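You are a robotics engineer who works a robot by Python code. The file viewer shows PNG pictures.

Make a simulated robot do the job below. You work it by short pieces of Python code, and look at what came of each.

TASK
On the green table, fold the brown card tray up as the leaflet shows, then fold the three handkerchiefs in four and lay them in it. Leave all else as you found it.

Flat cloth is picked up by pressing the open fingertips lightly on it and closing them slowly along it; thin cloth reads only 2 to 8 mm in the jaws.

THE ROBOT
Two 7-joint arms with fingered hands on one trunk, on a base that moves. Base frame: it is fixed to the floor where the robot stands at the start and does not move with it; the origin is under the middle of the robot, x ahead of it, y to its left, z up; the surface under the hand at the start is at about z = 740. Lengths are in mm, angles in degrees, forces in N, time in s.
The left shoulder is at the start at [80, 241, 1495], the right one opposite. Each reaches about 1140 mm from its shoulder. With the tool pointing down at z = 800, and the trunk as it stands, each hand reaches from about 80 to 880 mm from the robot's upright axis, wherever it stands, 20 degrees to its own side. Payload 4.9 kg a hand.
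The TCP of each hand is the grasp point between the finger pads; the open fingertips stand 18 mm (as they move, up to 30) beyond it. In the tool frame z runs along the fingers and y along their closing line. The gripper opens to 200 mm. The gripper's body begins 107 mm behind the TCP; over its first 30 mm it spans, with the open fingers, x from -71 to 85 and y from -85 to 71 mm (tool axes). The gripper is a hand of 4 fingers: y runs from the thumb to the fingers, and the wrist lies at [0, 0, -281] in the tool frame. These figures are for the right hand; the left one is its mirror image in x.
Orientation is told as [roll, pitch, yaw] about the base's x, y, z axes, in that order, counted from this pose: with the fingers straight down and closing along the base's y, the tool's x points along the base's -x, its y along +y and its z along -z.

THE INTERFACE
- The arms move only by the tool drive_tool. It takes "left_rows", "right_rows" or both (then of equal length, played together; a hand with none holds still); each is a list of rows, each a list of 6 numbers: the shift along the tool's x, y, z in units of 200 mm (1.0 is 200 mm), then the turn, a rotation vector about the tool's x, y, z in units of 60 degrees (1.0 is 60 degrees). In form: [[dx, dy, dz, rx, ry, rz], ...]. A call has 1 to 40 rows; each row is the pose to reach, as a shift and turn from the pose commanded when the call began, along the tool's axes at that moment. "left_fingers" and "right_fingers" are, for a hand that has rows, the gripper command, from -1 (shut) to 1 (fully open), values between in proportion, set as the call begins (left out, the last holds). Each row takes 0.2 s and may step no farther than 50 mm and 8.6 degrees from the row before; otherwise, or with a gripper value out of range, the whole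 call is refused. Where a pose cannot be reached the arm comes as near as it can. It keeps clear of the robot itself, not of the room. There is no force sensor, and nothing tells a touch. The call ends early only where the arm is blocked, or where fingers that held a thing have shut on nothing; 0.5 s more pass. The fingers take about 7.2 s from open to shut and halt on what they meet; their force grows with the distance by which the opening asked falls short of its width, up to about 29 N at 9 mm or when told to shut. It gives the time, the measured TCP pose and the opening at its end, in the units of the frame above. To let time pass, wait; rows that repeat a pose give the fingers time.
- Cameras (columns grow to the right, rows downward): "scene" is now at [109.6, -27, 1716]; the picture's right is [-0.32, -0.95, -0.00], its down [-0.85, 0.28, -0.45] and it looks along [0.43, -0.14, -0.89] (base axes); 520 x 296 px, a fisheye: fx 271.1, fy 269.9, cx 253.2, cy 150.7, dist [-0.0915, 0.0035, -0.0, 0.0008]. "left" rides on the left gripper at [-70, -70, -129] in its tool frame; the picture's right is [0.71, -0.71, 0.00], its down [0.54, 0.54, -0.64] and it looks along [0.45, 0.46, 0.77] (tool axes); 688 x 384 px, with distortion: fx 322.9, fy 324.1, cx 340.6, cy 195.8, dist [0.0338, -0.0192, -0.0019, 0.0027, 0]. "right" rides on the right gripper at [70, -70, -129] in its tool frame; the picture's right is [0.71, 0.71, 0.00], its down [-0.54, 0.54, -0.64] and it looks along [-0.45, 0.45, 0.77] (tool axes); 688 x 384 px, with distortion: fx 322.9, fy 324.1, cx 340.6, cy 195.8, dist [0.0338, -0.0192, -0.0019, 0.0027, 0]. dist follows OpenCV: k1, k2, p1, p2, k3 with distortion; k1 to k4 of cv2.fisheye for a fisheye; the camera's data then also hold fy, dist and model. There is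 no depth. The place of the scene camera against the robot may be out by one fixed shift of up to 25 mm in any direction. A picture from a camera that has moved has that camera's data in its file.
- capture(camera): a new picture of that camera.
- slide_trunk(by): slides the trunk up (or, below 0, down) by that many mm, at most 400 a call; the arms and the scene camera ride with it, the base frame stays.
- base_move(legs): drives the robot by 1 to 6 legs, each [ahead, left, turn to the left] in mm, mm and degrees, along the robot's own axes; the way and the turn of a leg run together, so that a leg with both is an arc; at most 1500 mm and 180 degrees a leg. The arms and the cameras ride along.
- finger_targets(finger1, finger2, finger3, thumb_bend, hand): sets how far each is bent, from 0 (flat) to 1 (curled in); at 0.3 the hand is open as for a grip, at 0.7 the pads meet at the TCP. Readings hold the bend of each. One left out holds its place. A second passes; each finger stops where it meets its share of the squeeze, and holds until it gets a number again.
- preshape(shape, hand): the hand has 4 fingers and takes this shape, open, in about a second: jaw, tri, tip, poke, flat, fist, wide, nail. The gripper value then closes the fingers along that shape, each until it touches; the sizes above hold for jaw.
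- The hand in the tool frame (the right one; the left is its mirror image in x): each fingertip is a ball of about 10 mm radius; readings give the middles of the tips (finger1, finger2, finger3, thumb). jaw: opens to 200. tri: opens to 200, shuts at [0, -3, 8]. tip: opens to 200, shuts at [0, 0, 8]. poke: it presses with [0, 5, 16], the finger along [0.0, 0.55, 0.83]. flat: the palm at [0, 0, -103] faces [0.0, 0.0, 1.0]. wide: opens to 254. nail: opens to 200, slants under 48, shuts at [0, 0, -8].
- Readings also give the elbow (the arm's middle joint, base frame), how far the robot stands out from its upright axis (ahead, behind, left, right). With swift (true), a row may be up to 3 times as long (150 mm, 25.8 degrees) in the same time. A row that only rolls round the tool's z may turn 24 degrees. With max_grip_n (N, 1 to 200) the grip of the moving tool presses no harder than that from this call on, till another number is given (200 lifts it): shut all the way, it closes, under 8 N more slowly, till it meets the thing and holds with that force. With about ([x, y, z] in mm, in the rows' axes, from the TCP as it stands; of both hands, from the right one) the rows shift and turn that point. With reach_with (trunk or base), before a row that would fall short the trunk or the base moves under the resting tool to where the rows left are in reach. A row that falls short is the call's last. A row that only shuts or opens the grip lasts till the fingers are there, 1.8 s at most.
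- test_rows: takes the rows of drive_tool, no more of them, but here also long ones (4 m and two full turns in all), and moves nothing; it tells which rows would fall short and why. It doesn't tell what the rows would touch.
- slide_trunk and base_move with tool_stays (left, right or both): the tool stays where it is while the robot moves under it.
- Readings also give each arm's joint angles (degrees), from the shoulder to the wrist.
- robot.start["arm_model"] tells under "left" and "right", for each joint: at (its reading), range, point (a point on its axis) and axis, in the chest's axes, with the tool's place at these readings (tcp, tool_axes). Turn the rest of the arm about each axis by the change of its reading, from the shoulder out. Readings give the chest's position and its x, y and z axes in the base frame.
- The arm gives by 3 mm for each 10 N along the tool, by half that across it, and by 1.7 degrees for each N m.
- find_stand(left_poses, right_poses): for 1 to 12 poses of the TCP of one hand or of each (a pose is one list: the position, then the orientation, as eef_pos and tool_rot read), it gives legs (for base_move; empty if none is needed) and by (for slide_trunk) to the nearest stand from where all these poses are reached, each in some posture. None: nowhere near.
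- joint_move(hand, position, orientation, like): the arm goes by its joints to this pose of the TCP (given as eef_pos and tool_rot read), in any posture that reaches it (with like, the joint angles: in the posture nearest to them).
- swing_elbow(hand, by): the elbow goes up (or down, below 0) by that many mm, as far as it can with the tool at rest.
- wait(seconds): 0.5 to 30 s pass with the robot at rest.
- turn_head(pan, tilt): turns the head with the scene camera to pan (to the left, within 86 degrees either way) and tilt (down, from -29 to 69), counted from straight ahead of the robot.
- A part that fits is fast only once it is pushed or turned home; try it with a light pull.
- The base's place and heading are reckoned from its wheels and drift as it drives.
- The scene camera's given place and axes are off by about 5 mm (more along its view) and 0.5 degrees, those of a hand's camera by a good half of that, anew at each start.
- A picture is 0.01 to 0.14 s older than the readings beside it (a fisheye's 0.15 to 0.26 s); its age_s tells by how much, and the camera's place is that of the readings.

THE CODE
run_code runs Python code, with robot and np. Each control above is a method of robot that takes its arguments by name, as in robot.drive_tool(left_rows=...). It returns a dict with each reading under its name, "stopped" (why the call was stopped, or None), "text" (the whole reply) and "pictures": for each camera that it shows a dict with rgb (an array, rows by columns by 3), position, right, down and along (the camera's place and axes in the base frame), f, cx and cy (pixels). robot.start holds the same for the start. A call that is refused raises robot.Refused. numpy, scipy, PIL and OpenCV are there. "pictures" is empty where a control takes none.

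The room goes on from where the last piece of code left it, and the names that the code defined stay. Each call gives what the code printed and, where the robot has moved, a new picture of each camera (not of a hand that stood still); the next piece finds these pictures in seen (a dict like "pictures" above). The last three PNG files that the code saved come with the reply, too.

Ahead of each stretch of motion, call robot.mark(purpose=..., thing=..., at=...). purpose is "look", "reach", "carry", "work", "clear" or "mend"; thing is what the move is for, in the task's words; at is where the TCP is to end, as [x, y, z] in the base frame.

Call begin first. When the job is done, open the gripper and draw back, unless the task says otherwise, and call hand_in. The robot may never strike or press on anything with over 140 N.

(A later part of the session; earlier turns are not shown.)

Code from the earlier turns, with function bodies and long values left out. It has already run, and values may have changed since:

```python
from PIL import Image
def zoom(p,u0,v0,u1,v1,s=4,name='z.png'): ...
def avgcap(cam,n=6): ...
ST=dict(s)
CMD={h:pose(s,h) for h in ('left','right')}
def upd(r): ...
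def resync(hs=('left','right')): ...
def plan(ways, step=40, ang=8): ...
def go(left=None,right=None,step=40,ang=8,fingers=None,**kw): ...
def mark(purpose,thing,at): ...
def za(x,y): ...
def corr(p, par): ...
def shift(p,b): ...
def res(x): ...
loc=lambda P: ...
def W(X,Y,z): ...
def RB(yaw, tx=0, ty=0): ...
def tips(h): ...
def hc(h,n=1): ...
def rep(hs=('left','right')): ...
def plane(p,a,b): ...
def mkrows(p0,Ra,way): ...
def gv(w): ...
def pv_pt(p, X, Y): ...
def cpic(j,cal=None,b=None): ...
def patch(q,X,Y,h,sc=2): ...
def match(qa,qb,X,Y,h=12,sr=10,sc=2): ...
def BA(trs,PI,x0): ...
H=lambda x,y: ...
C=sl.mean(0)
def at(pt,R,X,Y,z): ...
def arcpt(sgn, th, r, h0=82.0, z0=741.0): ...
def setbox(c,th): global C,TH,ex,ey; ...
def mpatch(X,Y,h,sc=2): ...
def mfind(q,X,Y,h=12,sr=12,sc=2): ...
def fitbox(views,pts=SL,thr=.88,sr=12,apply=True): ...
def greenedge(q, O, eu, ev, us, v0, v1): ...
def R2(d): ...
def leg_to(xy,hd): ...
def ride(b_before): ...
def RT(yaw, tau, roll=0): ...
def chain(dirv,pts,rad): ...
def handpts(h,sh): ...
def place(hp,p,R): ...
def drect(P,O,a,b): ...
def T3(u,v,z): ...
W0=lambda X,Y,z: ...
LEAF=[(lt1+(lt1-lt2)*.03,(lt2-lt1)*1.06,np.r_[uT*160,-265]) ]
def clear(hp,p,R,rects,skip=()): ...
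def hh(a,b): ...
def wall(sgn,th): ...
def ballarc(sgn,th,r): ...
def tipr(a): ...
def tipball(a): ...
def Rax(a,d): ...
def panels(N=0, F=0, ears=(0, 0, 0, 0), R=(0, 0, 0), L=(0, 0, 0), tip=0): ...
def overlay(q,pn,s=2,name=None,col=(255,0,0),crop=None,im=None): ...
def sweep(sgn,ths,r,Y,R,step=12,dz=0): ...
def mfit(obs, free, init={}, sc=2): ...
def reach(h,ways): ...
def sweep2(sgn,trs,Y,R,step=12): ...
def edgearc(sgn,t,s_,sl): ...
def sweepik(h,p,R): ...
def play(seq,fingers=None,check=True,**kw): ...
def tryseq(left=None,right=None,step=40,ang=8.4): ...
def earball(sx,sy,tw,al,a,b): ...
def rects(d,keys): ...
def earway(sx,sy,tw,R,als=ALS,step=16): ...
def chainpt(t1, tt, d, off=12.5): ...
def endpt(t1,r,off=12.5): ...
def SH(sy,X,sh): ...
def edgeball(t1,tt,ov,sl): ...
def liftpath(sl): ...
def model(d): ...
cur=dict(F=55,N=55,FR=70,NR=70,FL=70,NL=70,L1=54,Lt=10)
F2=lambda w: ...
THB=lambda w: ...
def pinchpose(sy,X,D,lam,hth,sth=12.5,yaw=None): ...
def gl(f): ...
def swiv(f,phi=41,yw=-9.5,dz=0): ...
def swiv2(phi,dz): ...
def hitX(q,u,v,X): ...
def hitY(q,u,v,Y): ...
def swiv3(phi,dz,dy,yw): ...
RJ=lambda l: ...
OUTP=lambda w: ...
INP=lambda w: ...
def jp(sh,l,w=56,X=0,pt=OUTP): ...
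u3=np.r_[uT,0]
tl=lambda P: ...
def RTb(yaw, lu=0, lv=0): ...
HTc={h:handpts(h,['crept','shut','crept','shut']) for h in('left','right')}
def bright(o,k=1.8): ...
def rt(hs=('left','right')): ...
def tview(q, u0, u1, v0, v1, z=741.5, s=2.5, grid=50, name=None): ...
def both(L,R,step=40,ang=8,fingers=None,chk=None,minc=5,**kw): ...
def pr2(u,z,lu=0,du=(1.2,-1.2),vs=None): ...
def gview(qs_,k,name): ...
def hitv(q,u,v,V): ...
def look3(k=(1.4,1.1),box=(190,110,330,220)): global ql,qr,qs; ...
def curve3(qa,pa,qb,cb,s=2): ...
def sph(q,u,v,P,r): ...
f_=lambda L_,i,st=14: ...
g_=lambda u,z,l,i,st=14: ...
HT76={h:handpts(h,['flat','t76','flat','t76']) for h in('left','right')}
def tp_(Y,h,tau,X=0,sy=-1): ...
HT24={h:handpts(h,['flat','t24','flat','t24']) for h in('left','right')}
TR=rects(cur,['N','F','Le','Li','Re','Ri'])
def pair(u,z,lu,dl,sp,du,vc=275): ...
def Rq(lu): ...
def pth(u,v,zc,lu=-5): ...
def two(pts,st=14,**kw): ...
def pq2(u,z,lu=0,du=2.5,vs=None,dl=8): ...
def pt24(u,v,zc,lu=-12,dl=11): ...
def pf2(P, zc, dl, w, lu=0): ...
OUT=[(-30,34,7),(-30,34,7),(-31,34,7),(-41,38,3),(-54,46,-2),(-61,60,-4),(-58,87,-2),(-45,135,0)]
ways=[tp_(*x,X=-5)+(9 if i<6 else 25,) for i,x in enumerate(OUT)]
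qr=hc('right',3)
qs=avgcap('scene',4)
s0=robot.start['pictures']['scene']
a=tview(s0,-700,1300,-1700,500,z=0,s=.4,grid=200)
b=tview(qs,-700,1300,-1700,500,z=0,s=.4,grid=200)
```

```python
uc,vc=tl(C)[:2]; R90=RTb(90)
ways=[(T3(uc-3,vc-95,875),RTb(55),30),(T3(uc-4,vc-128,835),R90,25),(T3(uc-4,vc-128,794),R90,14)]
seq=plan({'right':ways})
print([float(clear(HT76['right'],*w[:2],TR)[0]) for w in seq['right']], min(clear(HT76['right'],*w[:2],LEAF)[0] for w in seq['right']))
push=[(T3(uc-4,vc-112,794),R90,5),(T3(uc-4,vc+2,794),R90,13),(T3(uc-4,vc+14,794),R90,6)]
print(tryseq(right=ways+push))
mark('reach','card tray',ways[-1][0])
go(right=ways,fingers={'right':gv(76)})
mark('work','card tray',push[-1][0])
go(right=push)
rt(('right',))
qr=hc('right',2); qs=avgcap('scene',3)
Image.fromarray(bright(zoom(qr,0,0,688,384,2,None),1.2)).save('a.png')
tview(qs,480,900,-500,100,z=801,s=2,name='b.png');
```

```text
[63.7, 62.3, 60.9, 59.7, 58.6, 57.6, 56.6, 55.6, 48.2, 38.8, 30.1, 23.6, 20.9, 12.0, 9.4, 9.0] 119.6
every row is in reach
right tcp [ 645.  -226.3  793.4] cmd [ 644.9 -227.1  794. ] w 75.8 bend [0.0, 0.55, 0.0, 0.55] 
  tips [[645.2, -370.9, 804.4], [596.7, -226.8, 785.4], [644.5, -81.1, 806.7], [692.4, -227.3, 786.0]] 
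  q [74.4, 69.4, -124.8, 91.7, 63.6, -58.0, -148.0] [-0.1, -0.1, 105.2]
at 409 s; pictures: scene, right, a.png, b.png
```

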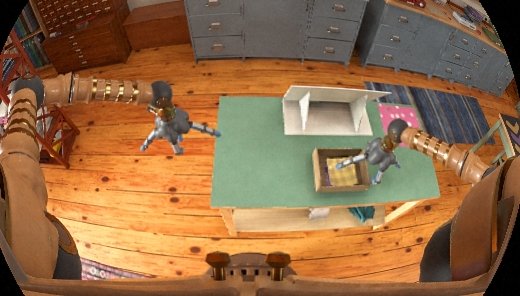

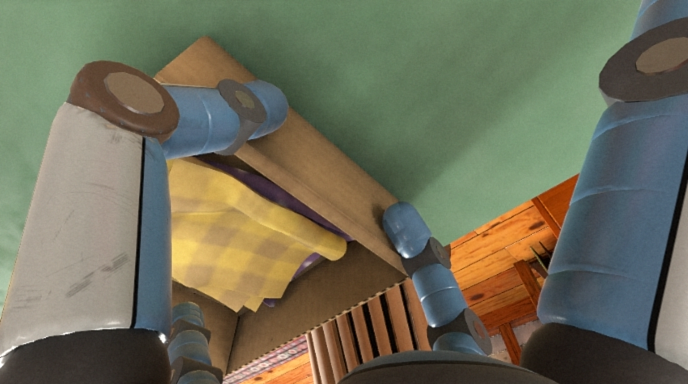

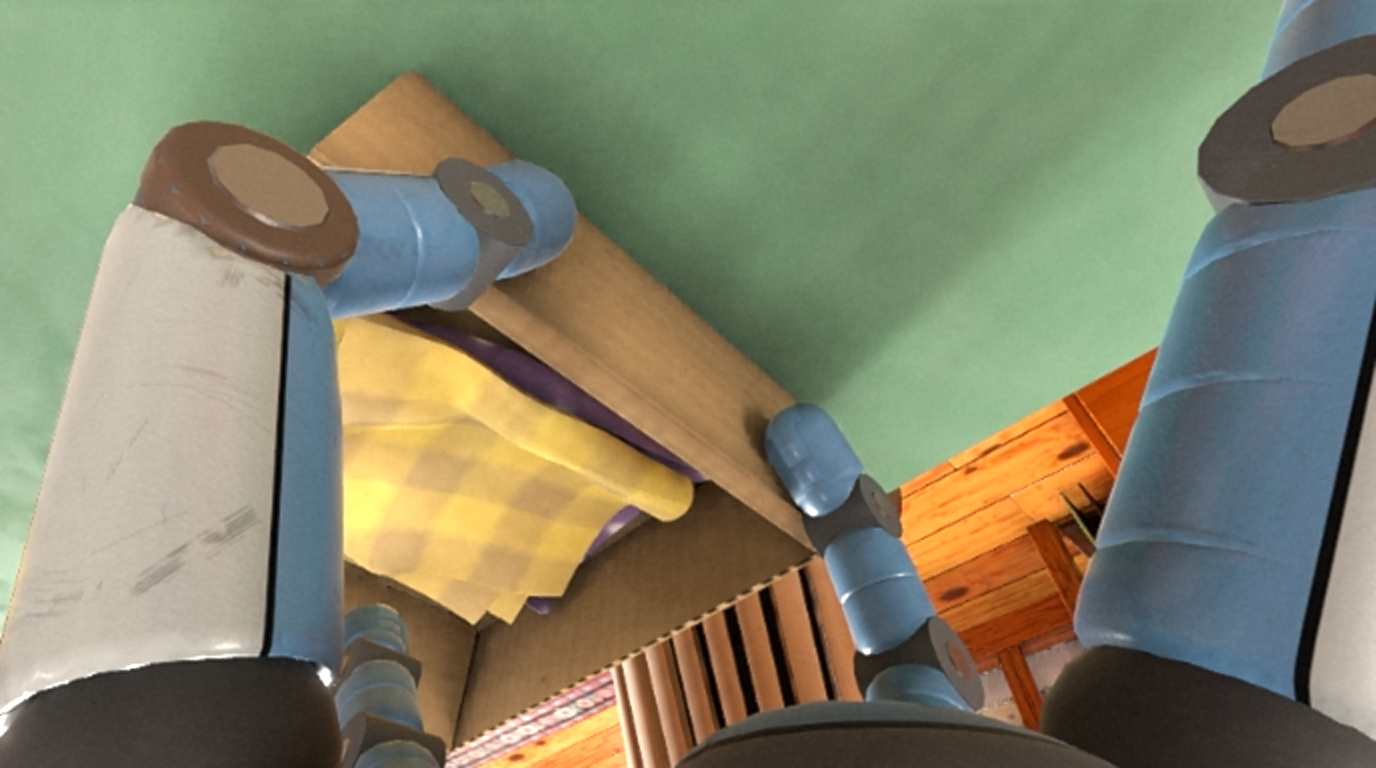

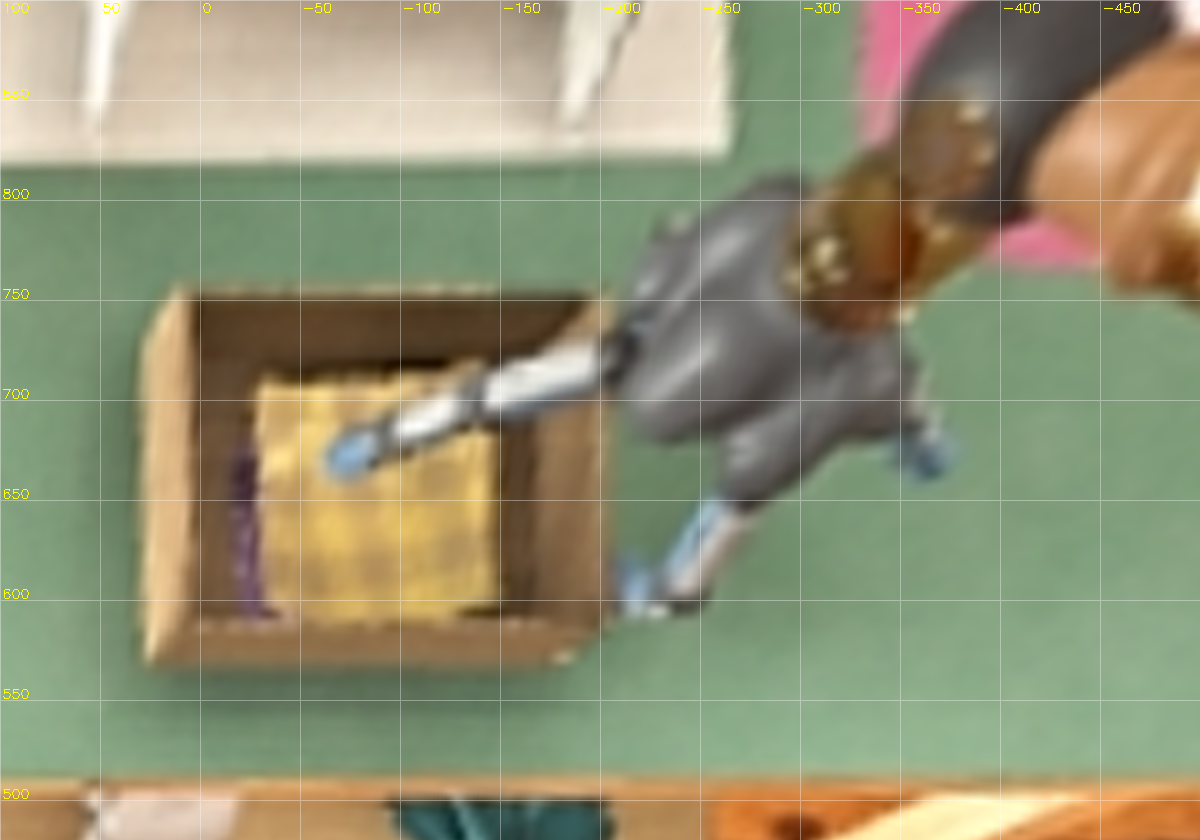

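```python
setbox(T3(648.5,-109,743),15.04); TR=rects(cur,['N','F','Le','Li','Re','Ri'])
RQ=RTb(100)
L=[CMD['left'],(T3(700,490,878),RQ),(T3(694,372,868),Rq(-3))]
Rr=[(T3(645,-236,812),R90,12),(T3(655,-215,870),RTb(93),25),(T3(688,152,868),Rq(-3),42)]
seq=plan({'left':L,'right':Rr}); print([float(clear(HT76['right'],*w[:2],TR)[0]) for w in seq['right']])
mark('reach','pink handkerchief',T3(750,-615,765))
both(L,Rr,chk=HT76,fingers={'left':gv(76)})
leg=leg_to(T3(93,-500,0)[:2],15.04); print(leg)
r=upd(robot.base_move(legs=[leg])); resync(); print(r['text'][:80], ST['robot x, y, heading'], tl(np.r_[ST['robot x, y, heading'][:2],0]))
rt()
qr=hc('right',3); ql=hc('left',3); qs=avgcap('scene',4)
tview(ql,480,1060,-700,-100,z=742,s=1.8,name='a.png');tview(qr,480,1060,-700,-100,z=742,s=1.8,name='b.png'); tview(qs,480,1100,-700,-100,z=742,s=1.8,name='c.png');
```

```text
[5.4, 10.0, 13.7, 29.9, 49.0, 56.8, 55.0, 53.4, 51.9, 46.5, 54.5, 77.7, 73.5, 69.5]
rows 14 hand gap 18.0 leaflet gap [np.float64(219.4), np.float64(53.2)]
[-4.75959855318036, -762.522831160301, -0.7600000000000016]
time: 417.7
left_eef_pos: [788.0, -213.6, 865.9]
left_tool_rot: [3.1, 0.0, 115.2 [234.1, -476.7, 15.6] [ 102.4 -521.1    0. ]
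left tcp [ 705.6 -410.8  865.9] cmd [ 705.6 -410.8  865.9] w 76.1 bend [0.0, 0.55, 0.0, 0.55] 
  tips [[681.0, -267.1, 879.1], [659.3, -419.1, 860.2], [732.0, -555.0, 879.3], [752.7, -401.6, 856.0]] 
  q [29.4, 78.9, -124.9, 93.9, 77.3, -57.2, -99.4] [3.1, 0.0, 115.2]
right tcp [ 699.  -631.6  865.7] cmd [ 699.  -631.6  865.7] w 75.8 bend [0.0, 0.55, 0.0, 0.55] 
  tips [[724.8, -773.9, 877.2], [651.2, -640.5, 860.3], [674.3, -488.5, 878.4], [745.5, -624.5, 855.8]] 
  q [37.5, 64.7, -111.7, 95.3, 63.7, -74.5, -123.0] [2.9, 0.1, 115.1]
at 418 s; pictures: scene, right, left, a.png, b.png, c.png
```

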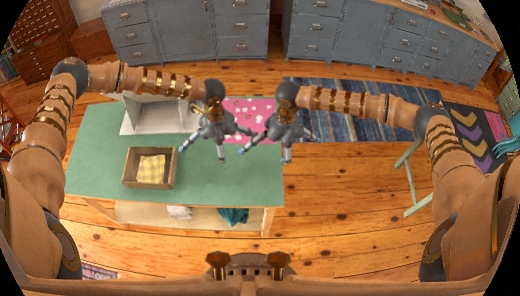

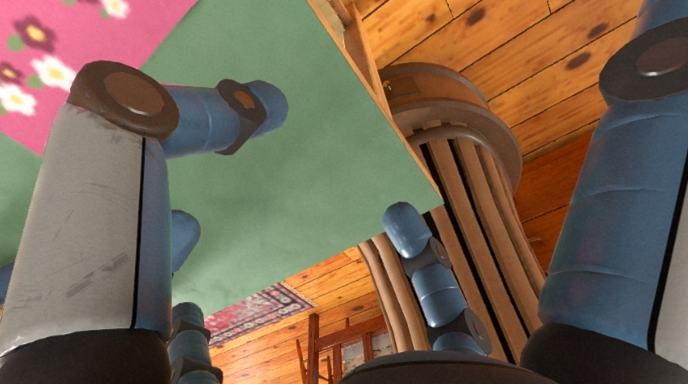

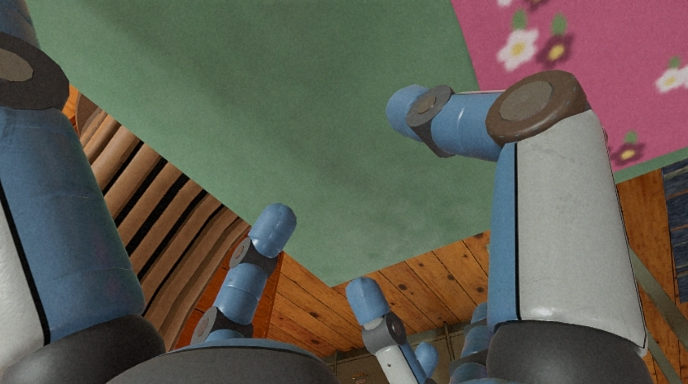

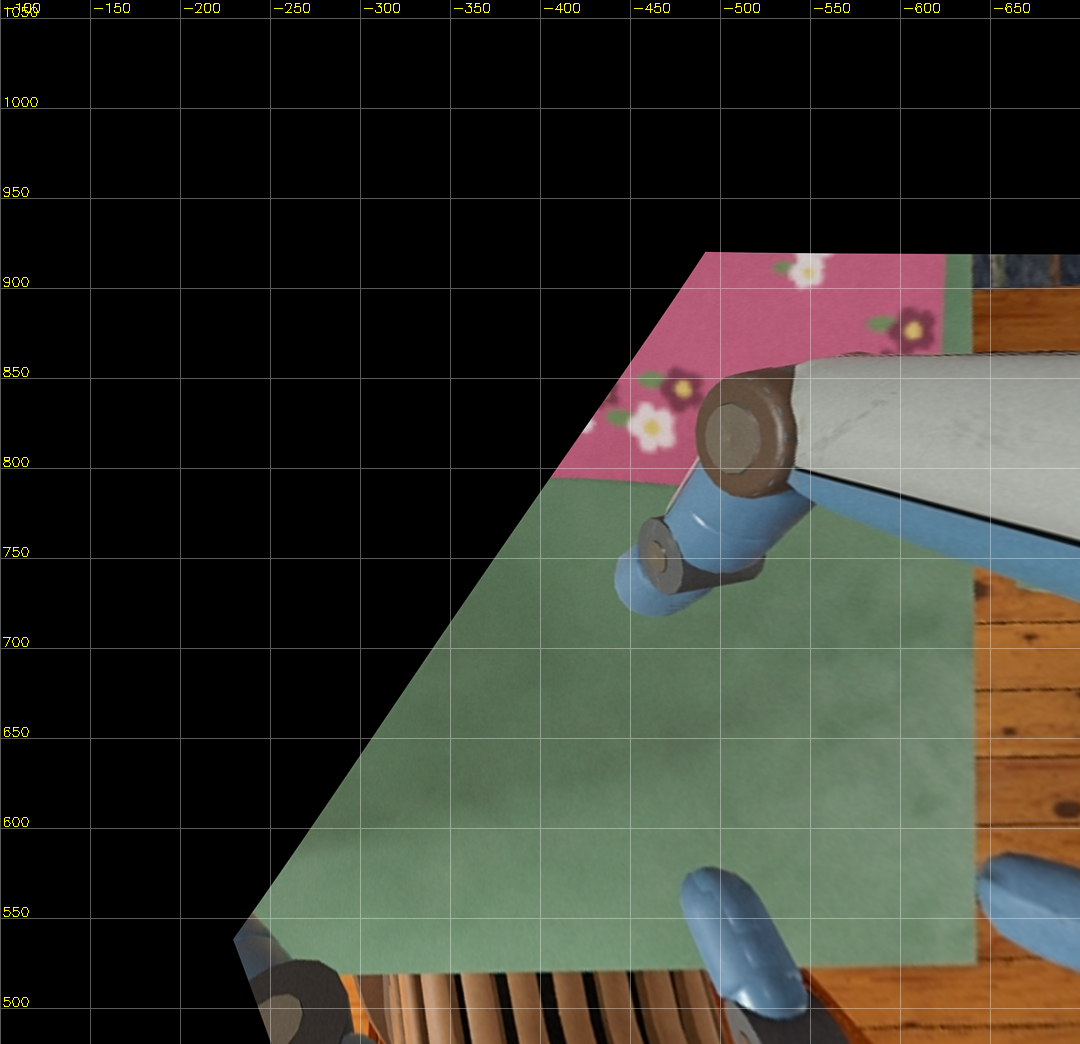

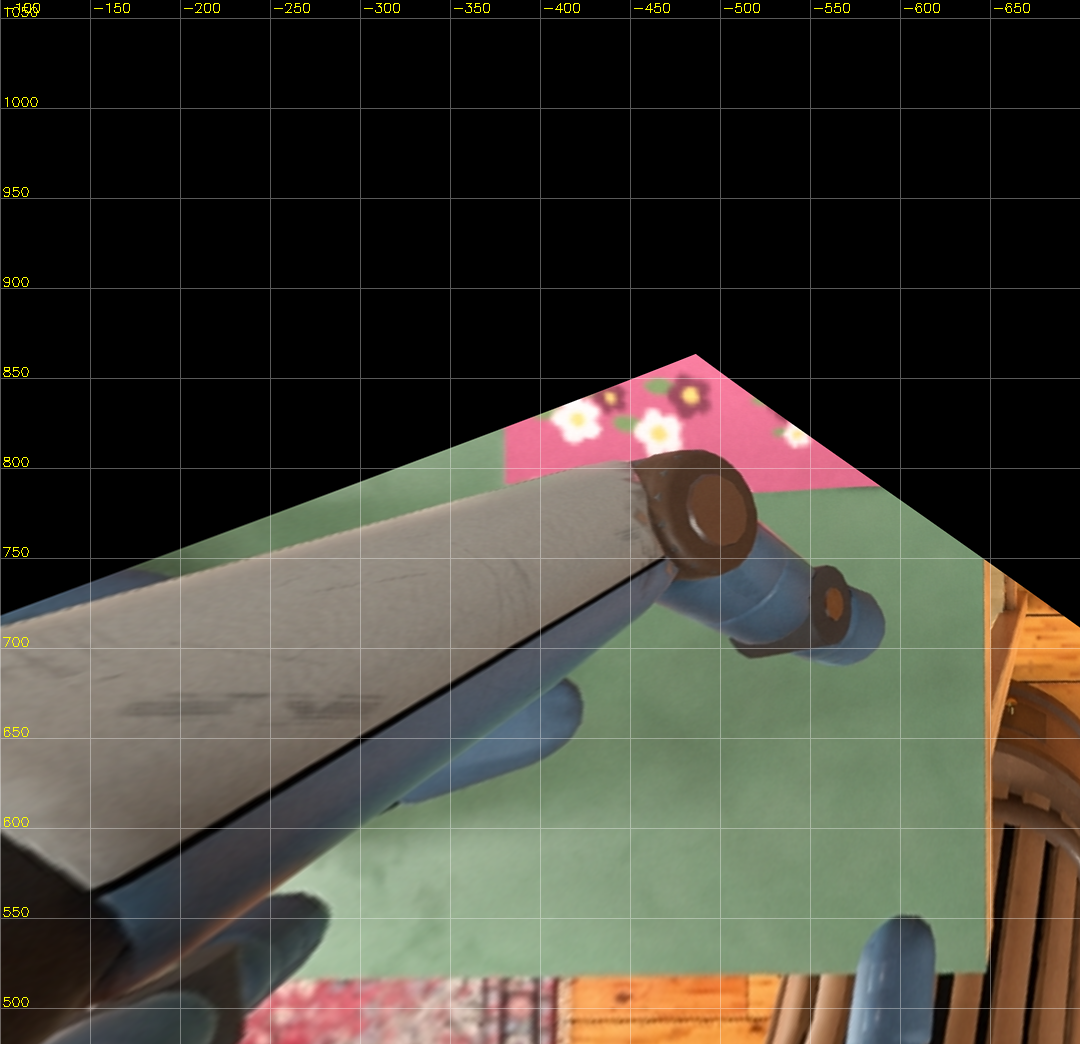

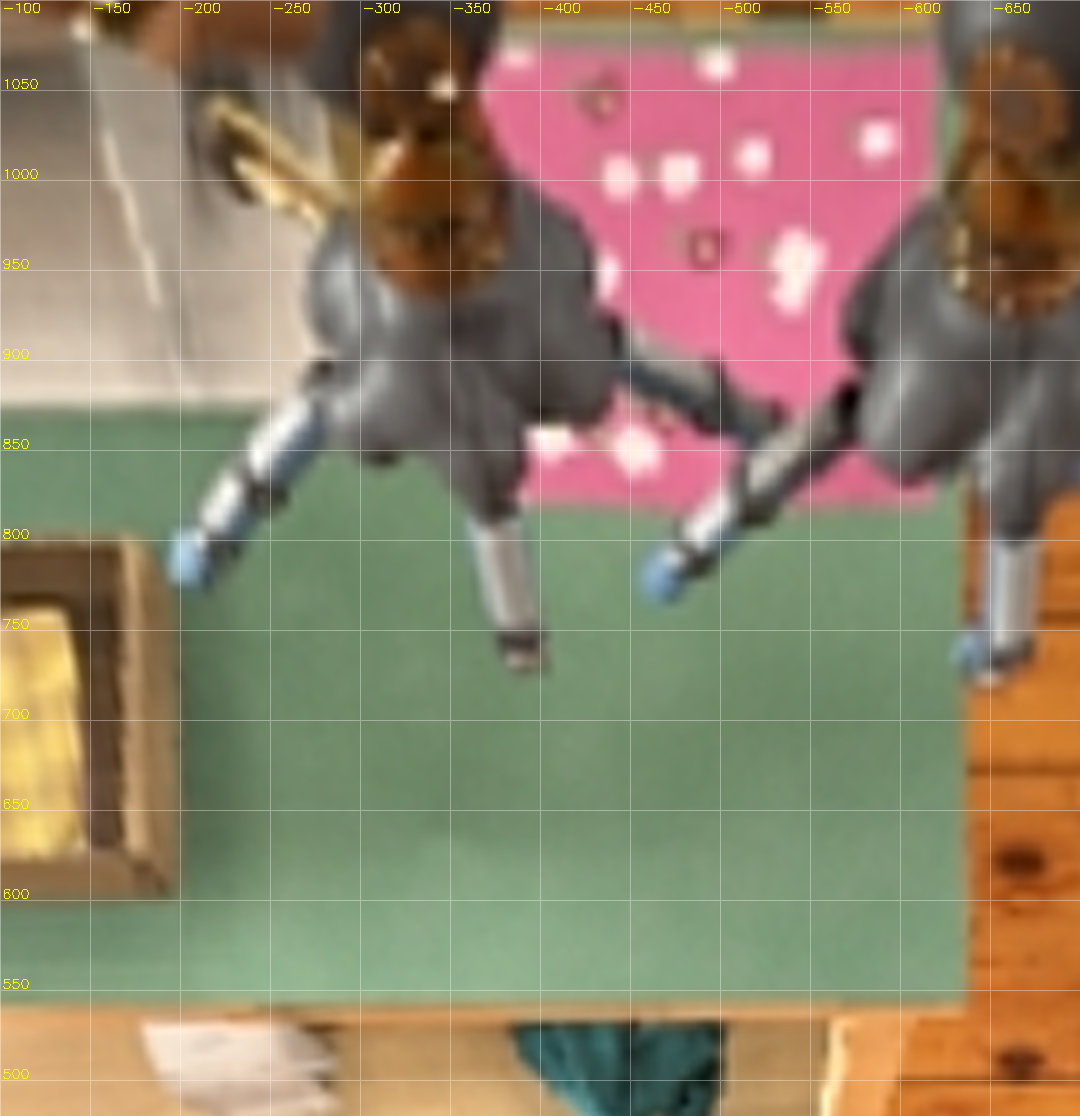

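```python
setbox(T3(659.5,-109,743),15.04); TR=rects(cur,['N','F','Le','Li','Re','Ri'])
LEAF=[(a+8*u3,b,c) for a,b,c in LEAF]
def both2(L,Rr,chk=HT76,**kw):
    seq=plan({'left':L,'right':Rr}); g=min(clear(chk['left'],*x,TR)[0] for x in seq['left']); print('tray gap',g); assert g>10
    return both(L,Rr,chk=chk,**kw)
L=[pth(780,-400,805)+(30,),pth(804,-399,772)+(22,),pth(809,-399,757)+(12,),pth(809,-399,749.6)+(5,)]
Rr=[pth(775,-614,805)+(30,),pth(801,-611,772)+(22,),pth(806,-611,757)+(12,),pth(806,-611,749.6)+(5,)]
mark('reach','pink handkerchief',Rr[-1][0])
both2(L,Rr)
rt()
qr=hc('right',2); ql=hc('left',2)
tview(ql,740,940,-670,-330,z=742,s=3.5,name='a.png');tview(qr,740,940,-670,-330,z=742,s=3.5,name='b.png');
```

```text
tray gap 36.2
rows 8 hand gap 12.8 leaflet gap [np.float64(59.7), np.float64(260.0)]
left tcp [ 762.8 -405.9  763.3] cmd [ 762.6 -407.2  761.8] w 76.7 bend [0.0, 0.55, 0.0, 0.55] 
  tips [[738.7, -262.1, 775.7], [716.4, -414.2, 758.8], [789.2, -550.1, 777.4], [808.7, -397.3, 751.9]] 
  q [22.7, 67.7, -123.1, 68.6, 82.7, -54.0, -116.7] [4.5, 0.3, 115.1]
right tcp [ 760.2 -618.2  763.4] cmd [ 759.6 -619.2  761.8] w 76.0 bend [0.0, 0.55, 0.0, 0.55] 
  tips [[786.3, -760.4, 774.2], [712.3, -627.1, 759.6], [736.0, -475.0, 776.9], [805.6, -609.7, 751.1]] 
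  q [25.8, 57.5, -107.7, 68.1, 66.9, -67.2, -137.3] [4.8, -0.2, 115.1]
at 420 s; pictures: scene, right, left, a.png, b.png
```

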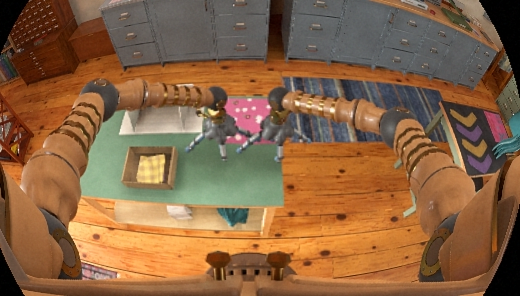

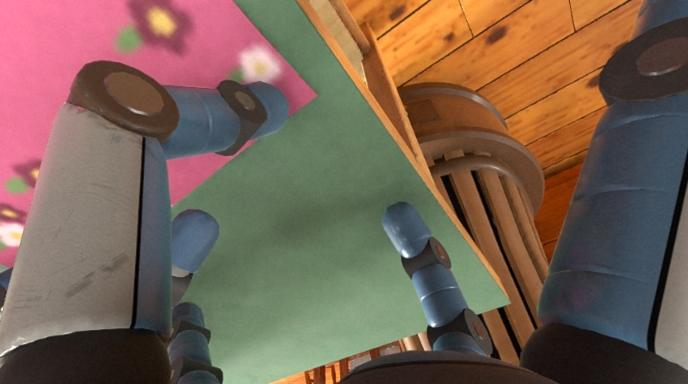

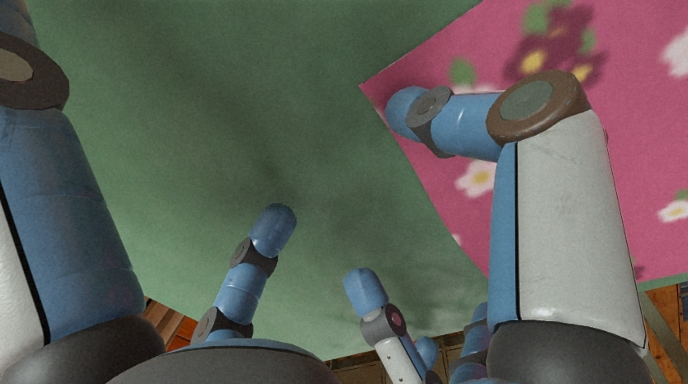

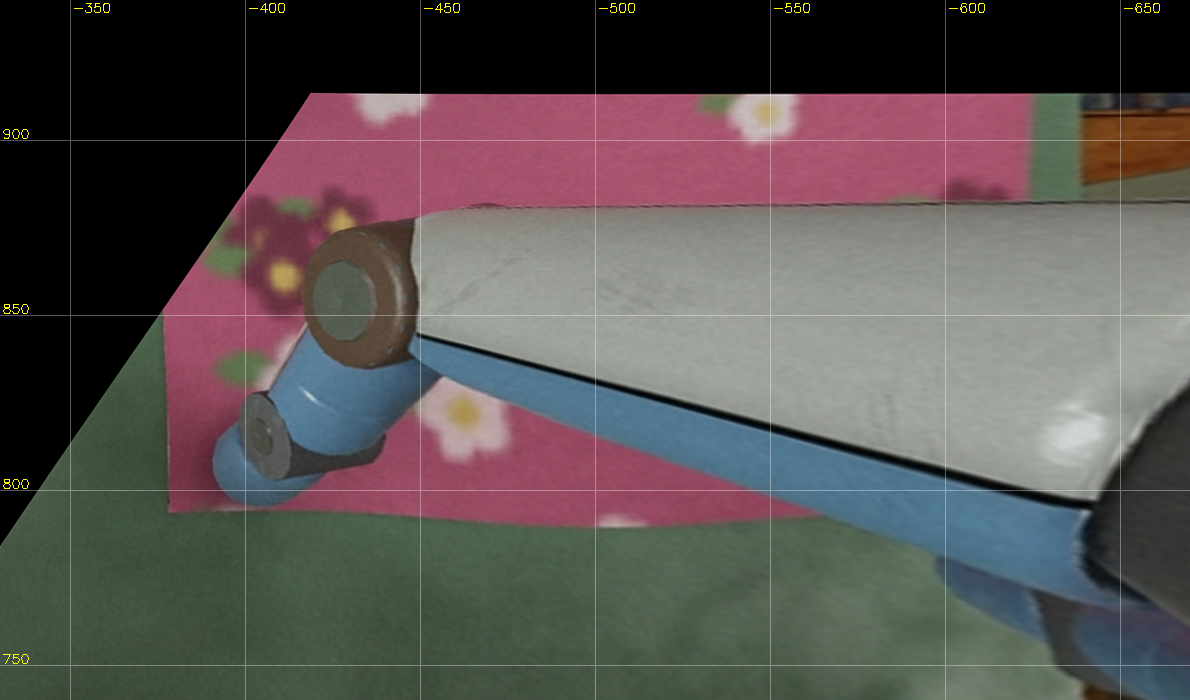

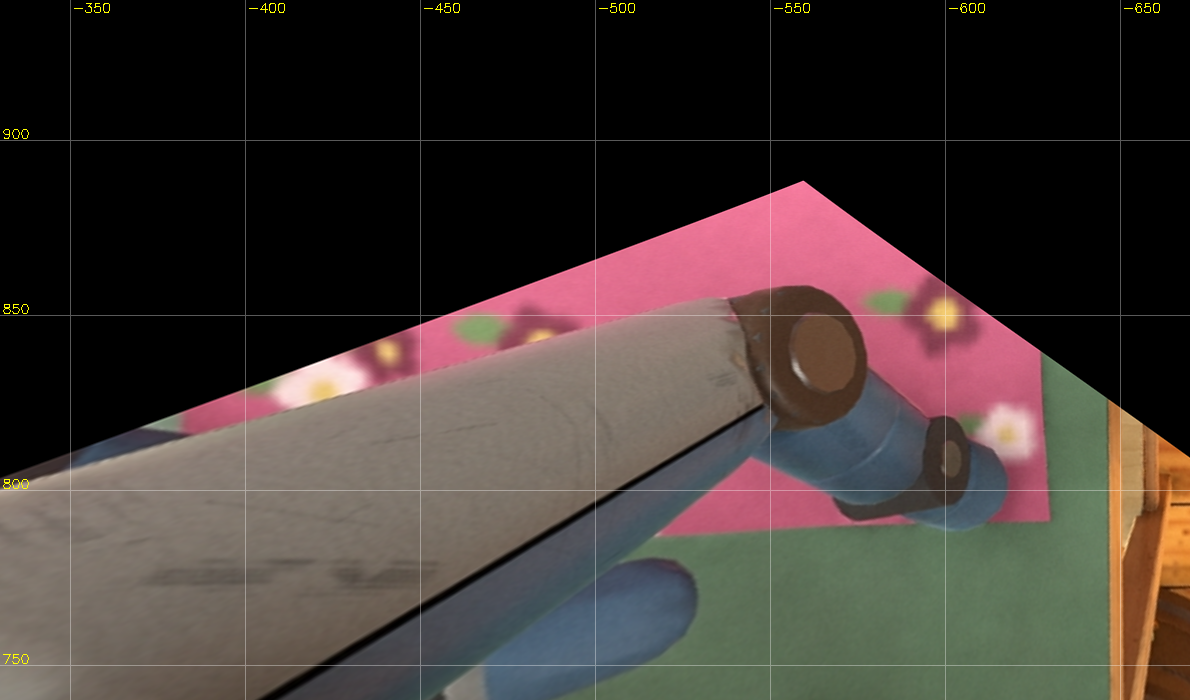

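```python
L=[pth(801,-399,749.6)+(8,),pth(642,-395,749.6)+(17,),pth(630,-395,749.6)+(7,)]
Rr=[pth(798,-611,749.6)+(8,),pth(641,-607,749.6)+(17,),pth(629,-607,749.6)+(7,)]
mark('work','pink handkerchief',Rr[-1][0])
both2(L,Rr)
rt()
qr=hc('right',3); ql=hc('left',3); qs=avgcap('scene',4)
tview(ql,570,770,-670,-330,z=742,s=3.5,grid=25,name='a.png');tview(qr,570,770,-670,-330,z=742,s=3.5,grid=25,name='b.png');
tview(qs,570,970,-700,-300,z=742,s=2.5,grid=50,name='c.png');
```

```text
tray gap 32.6
rows 13 hand gap 10.9 leaflet gap [np.float64(73.9), np.float64(262.6)]
left tcp [ 583.5 -402.1  763.3] cmd [ 583.6 -403.2  761.8] w 76.7 bend [0.0, 0.55, 0.0, 0.55] 
  tips [[559.4, -258.2, 775.7], [537.2, -410.3, 758.6], [609.9, -546.2, 777.4], [629.7, -394.4, 752.0]] 
  q [34.9, 67.3, -132.6, 98.4, 60.2, -55.4, -89.9] [4.3, 0.3, 115.1]
right tcp [ 583.5 -613.6  763.2] cmd [ 582.6 -615.2  761.8] w 76.7 bend [0.0, 0.55, 0.0, 0.55] 
  tips [[609.3, -755.9, 774.0], [535.5, -622.4, 759.2], [559.4, -470.5, 776.7], [628.9, -605.2, 751.1]] 
  q [39.9, 55.8, -122.7, 96.9, 53.1, -69.6, -115.4] [4.6, -0.2, 115.0]
at 423 s; pictures: scene, right, left, a.png, b.png, c.png
```

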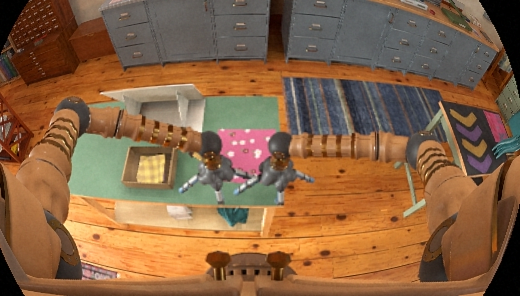

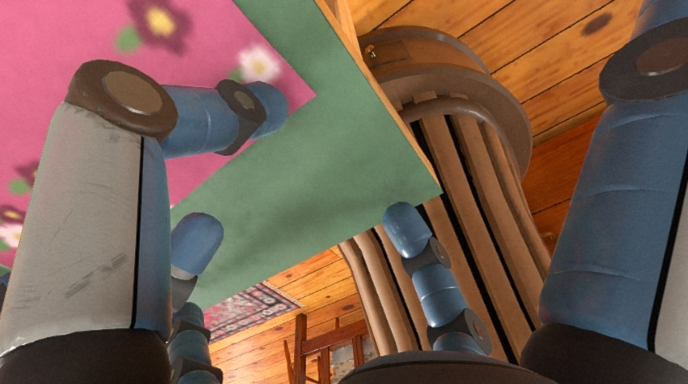

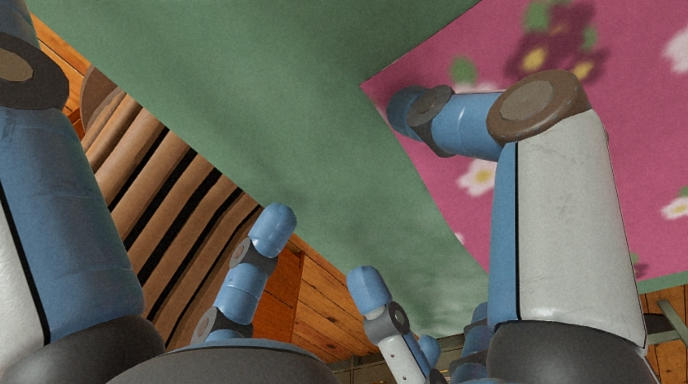

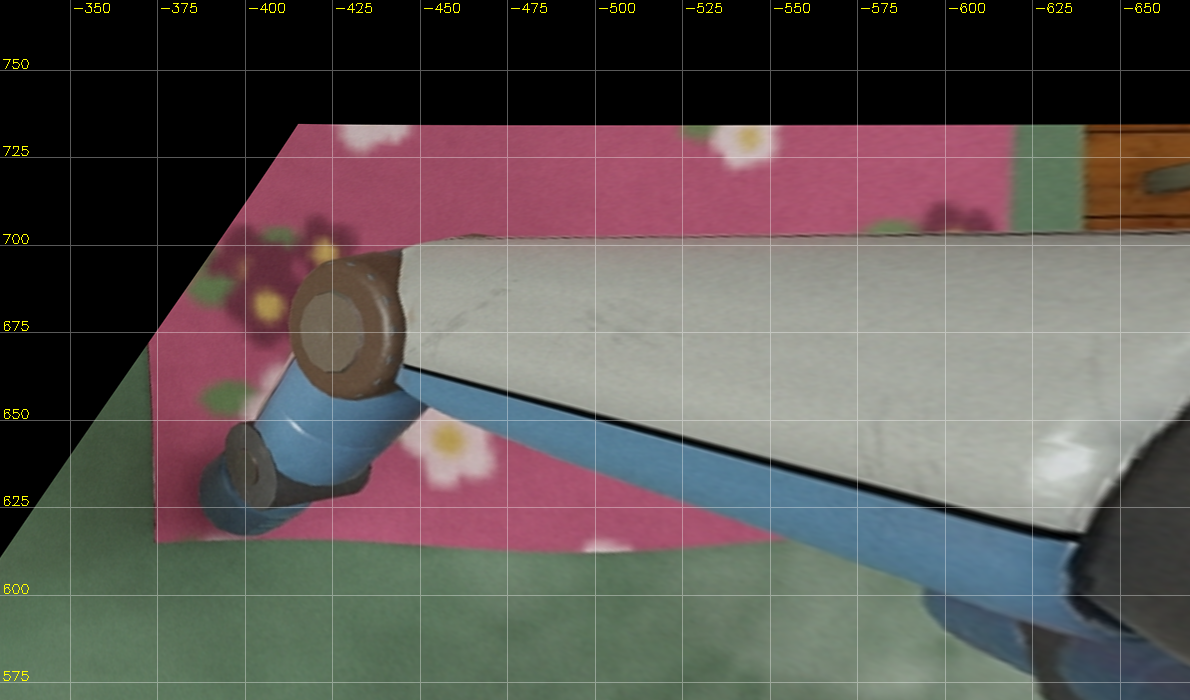

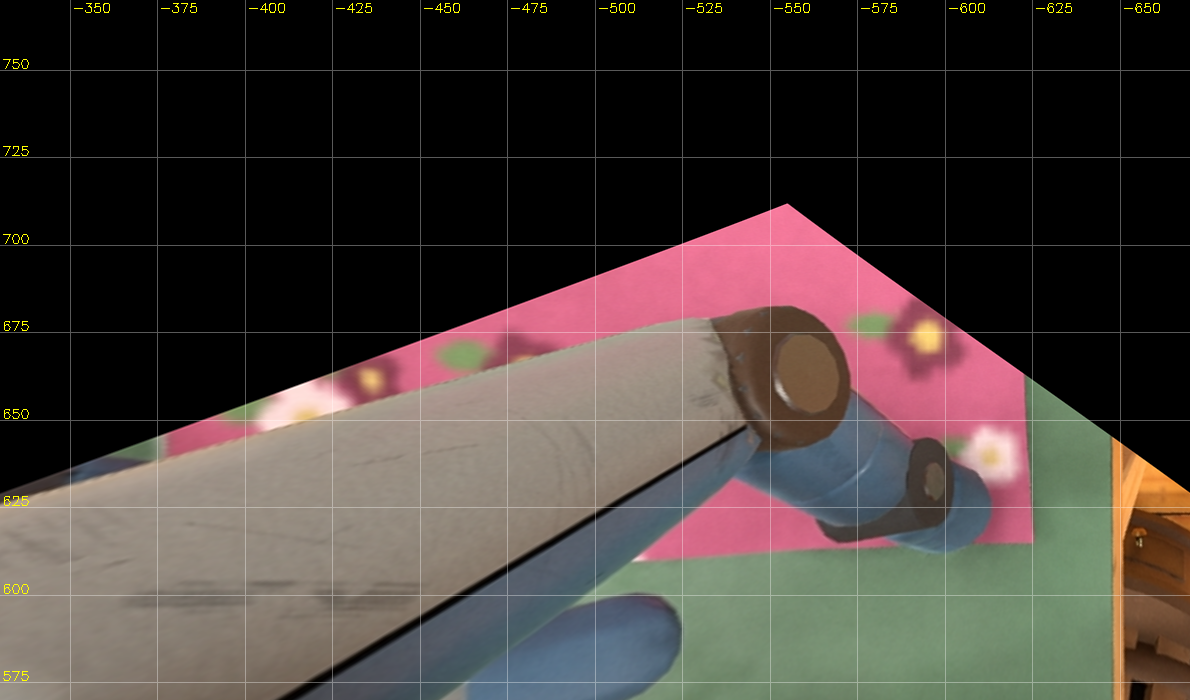

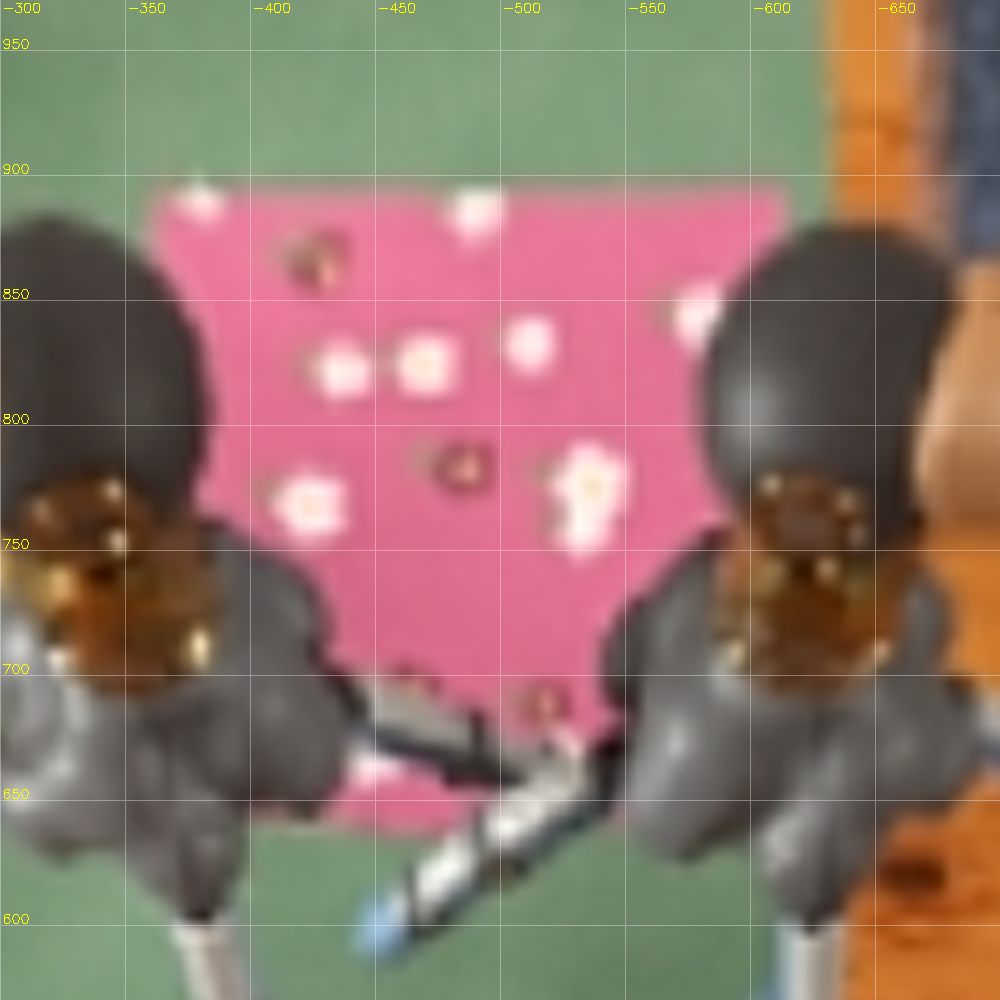

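```python
VS=(-396.5,-598.5); UM=740
L,Rr=two([(612,790,-3,30),(712,790,0,35),(738,774,0,25),(UM,764,0,10),(UM,756.9,0,5)],dl=10,du=0)
L=[pth(631,-395,762)+(12,)]+L; Rr=[pth(630,-607,762)+(12,)]+Rr
mark('reach','pink handkerchief',Rr[-1][0])
both2(L,Rr)
rt()
qr=hc('right',2); ql=hc('left',2)
tview(ql,590,890,-670,-330,z=742,s=3,name='a.png');tview(qr,590,890,-670,-330,z=742,s=3,name='b.png');
```

```text
tray gap 25.5
rows 13 hand gap 8.7 leaflet gap [np.float64(87.7), np.float64(261.4)]
left tcp [ 740.3 -395.7  759.5] cmd [ 740.  -396.5  756.9] w 76.9 bend [0.0, 0.55, 0.0, 0.55] 
  tips [[715.4, -251.9, 772.2], [694.4, -403.7, 751.1], [765.4, -540.0, 773.4], [787.2, -387.9, 751.9]] 
  q [27.0, 67.7, -125.3, 77.2, 71.0, -52.4, -106.5] [-0.2, 0.2, 115.0]
right tcp [ 739.5 -597.   759.4] cmd [ 740.  -598.5  756.9] w 75.8 bend [0.0, 0.55, 0.0, 0.55] 
  tips [[764.4, -739.5, 770.2], [692.0, -605.8, 751.6], [714.4, -454.1, 772.9], [785.7, -588.5, 750.9]] 
  q [28.0, 56.6, -110.5, 75.1, 59.8, -64.7, -129.3] [0.1, -0.2, 115.0]
at 426 s; pictures: scene, right, left, a.png, b.png
```

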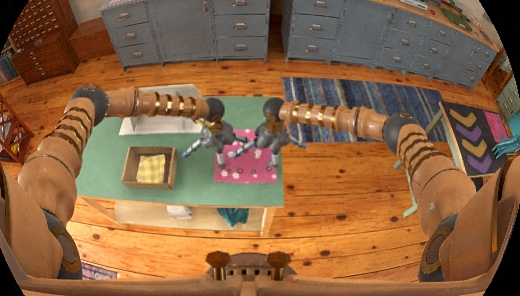

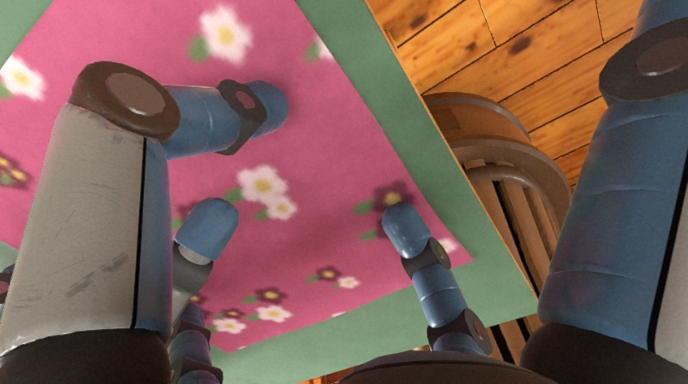

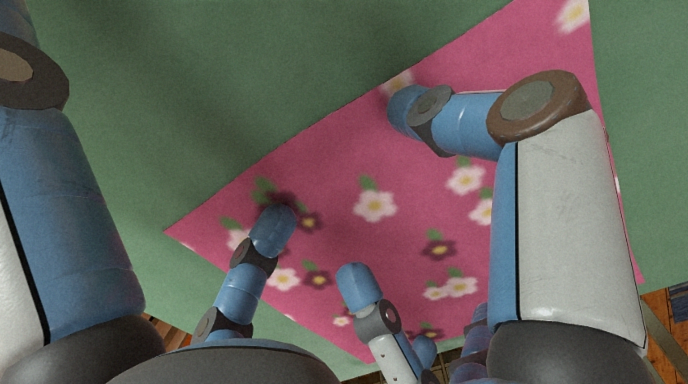

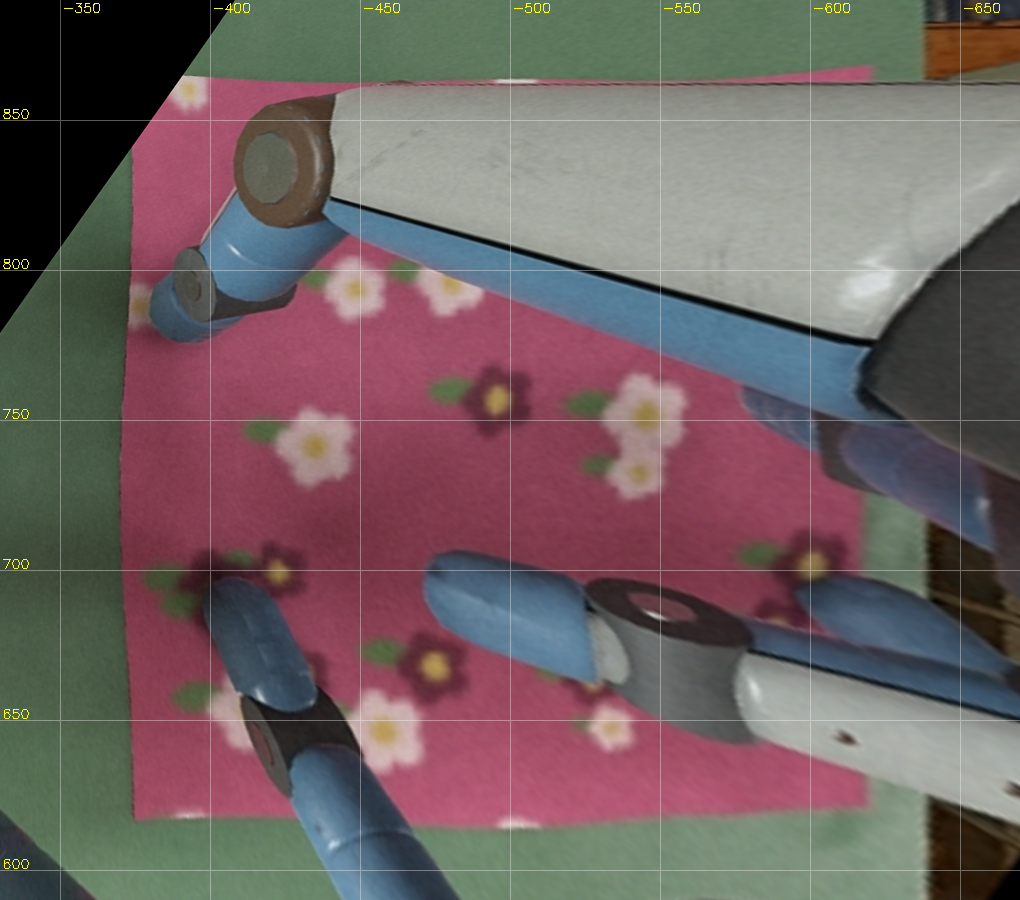

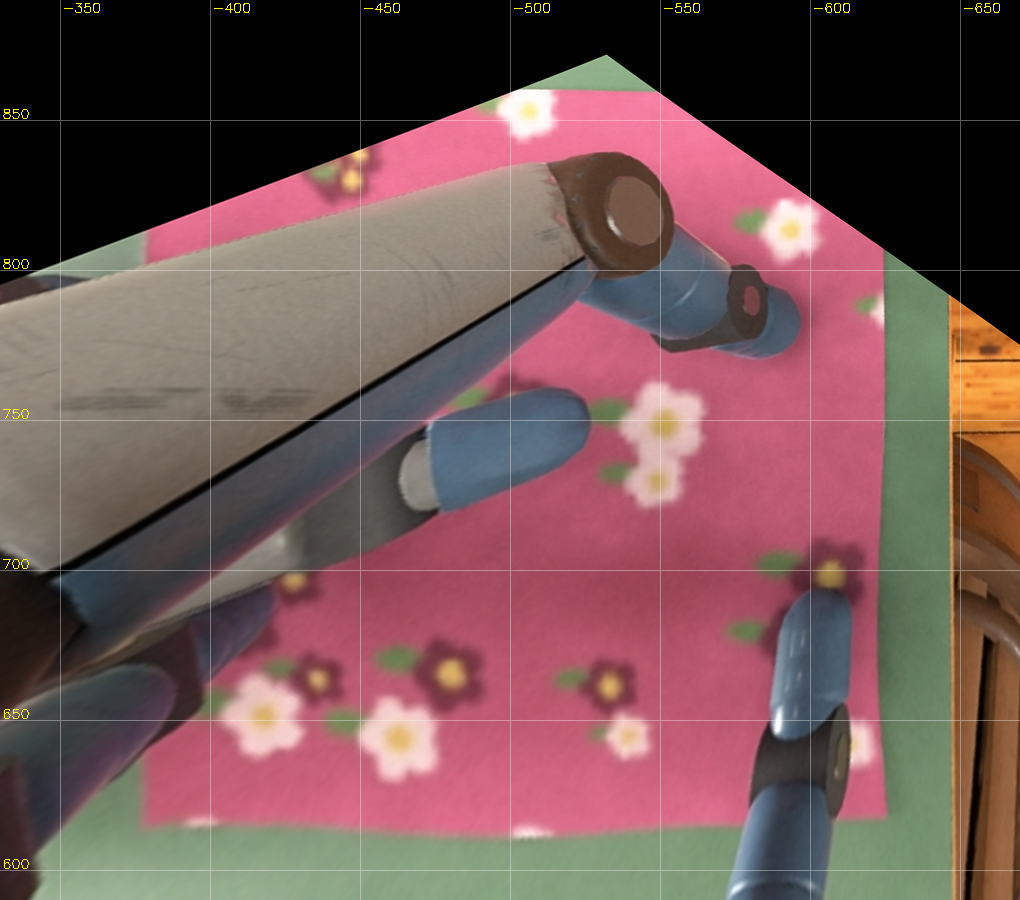

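```python
mark('work','pink handkerchief',CMD['right'][0])
try:
    play({h:[CMD[h]]*5 for h in CMD},fingers={'left':-1,'right':-1},check=False)
except RuntimeError as e: print(str(e)[:300])
rt()
qr=hc('right',1); ql=hc('left',1)
o=np.hstack([bright(zoom(ql,230,90,420,260,4,None),1.4),zoom(qr,270,90,460,260,4,None)]); Image.fromarray(o).save('c.png')
tview(ql,590,890,-670,-330,z=742,s=3,name='a.png');tview(qr,590,890,-670,-330,z=742,s=3,name='b.png');
```

```text
left tcp [ 739.6 -397.   760.5] cmd [ 740.  -396.5  756.9] w 0.0 bend [0.23, 0.69, 0.24, 0.7] 
  tips [[720.0, -278.7, 753.9], [727.9, -399.5, 752.3], [760.9, -513.5, 756.0], [745.3, -396.1, 752.1]] 
  q [26.9, 67.6, -125.0, 77.0, 71.8, -52.6, -107.2] [0.3, 0.3, 115.0]
right tcp [ 740.2 -597.1  761.3] cmd [ 740.  -598.5  756.9] w 0.0 bend [0.22, 0.69, 0.25, 0.7] 
  tips [[761.2, -716.5, 756.9], [728.8, -597.9, 752.5], [720.1, -480.8, 757.2], [746.7, -594.6, 751.8]] 
  q [28.0, 56.7, -110.5, 75.3, 59.9, -64.8, -129.3] [0.1, -0.3, 115.1]
at 430 s; pictures: scene, right, left, c.png, a.png, b.png
```

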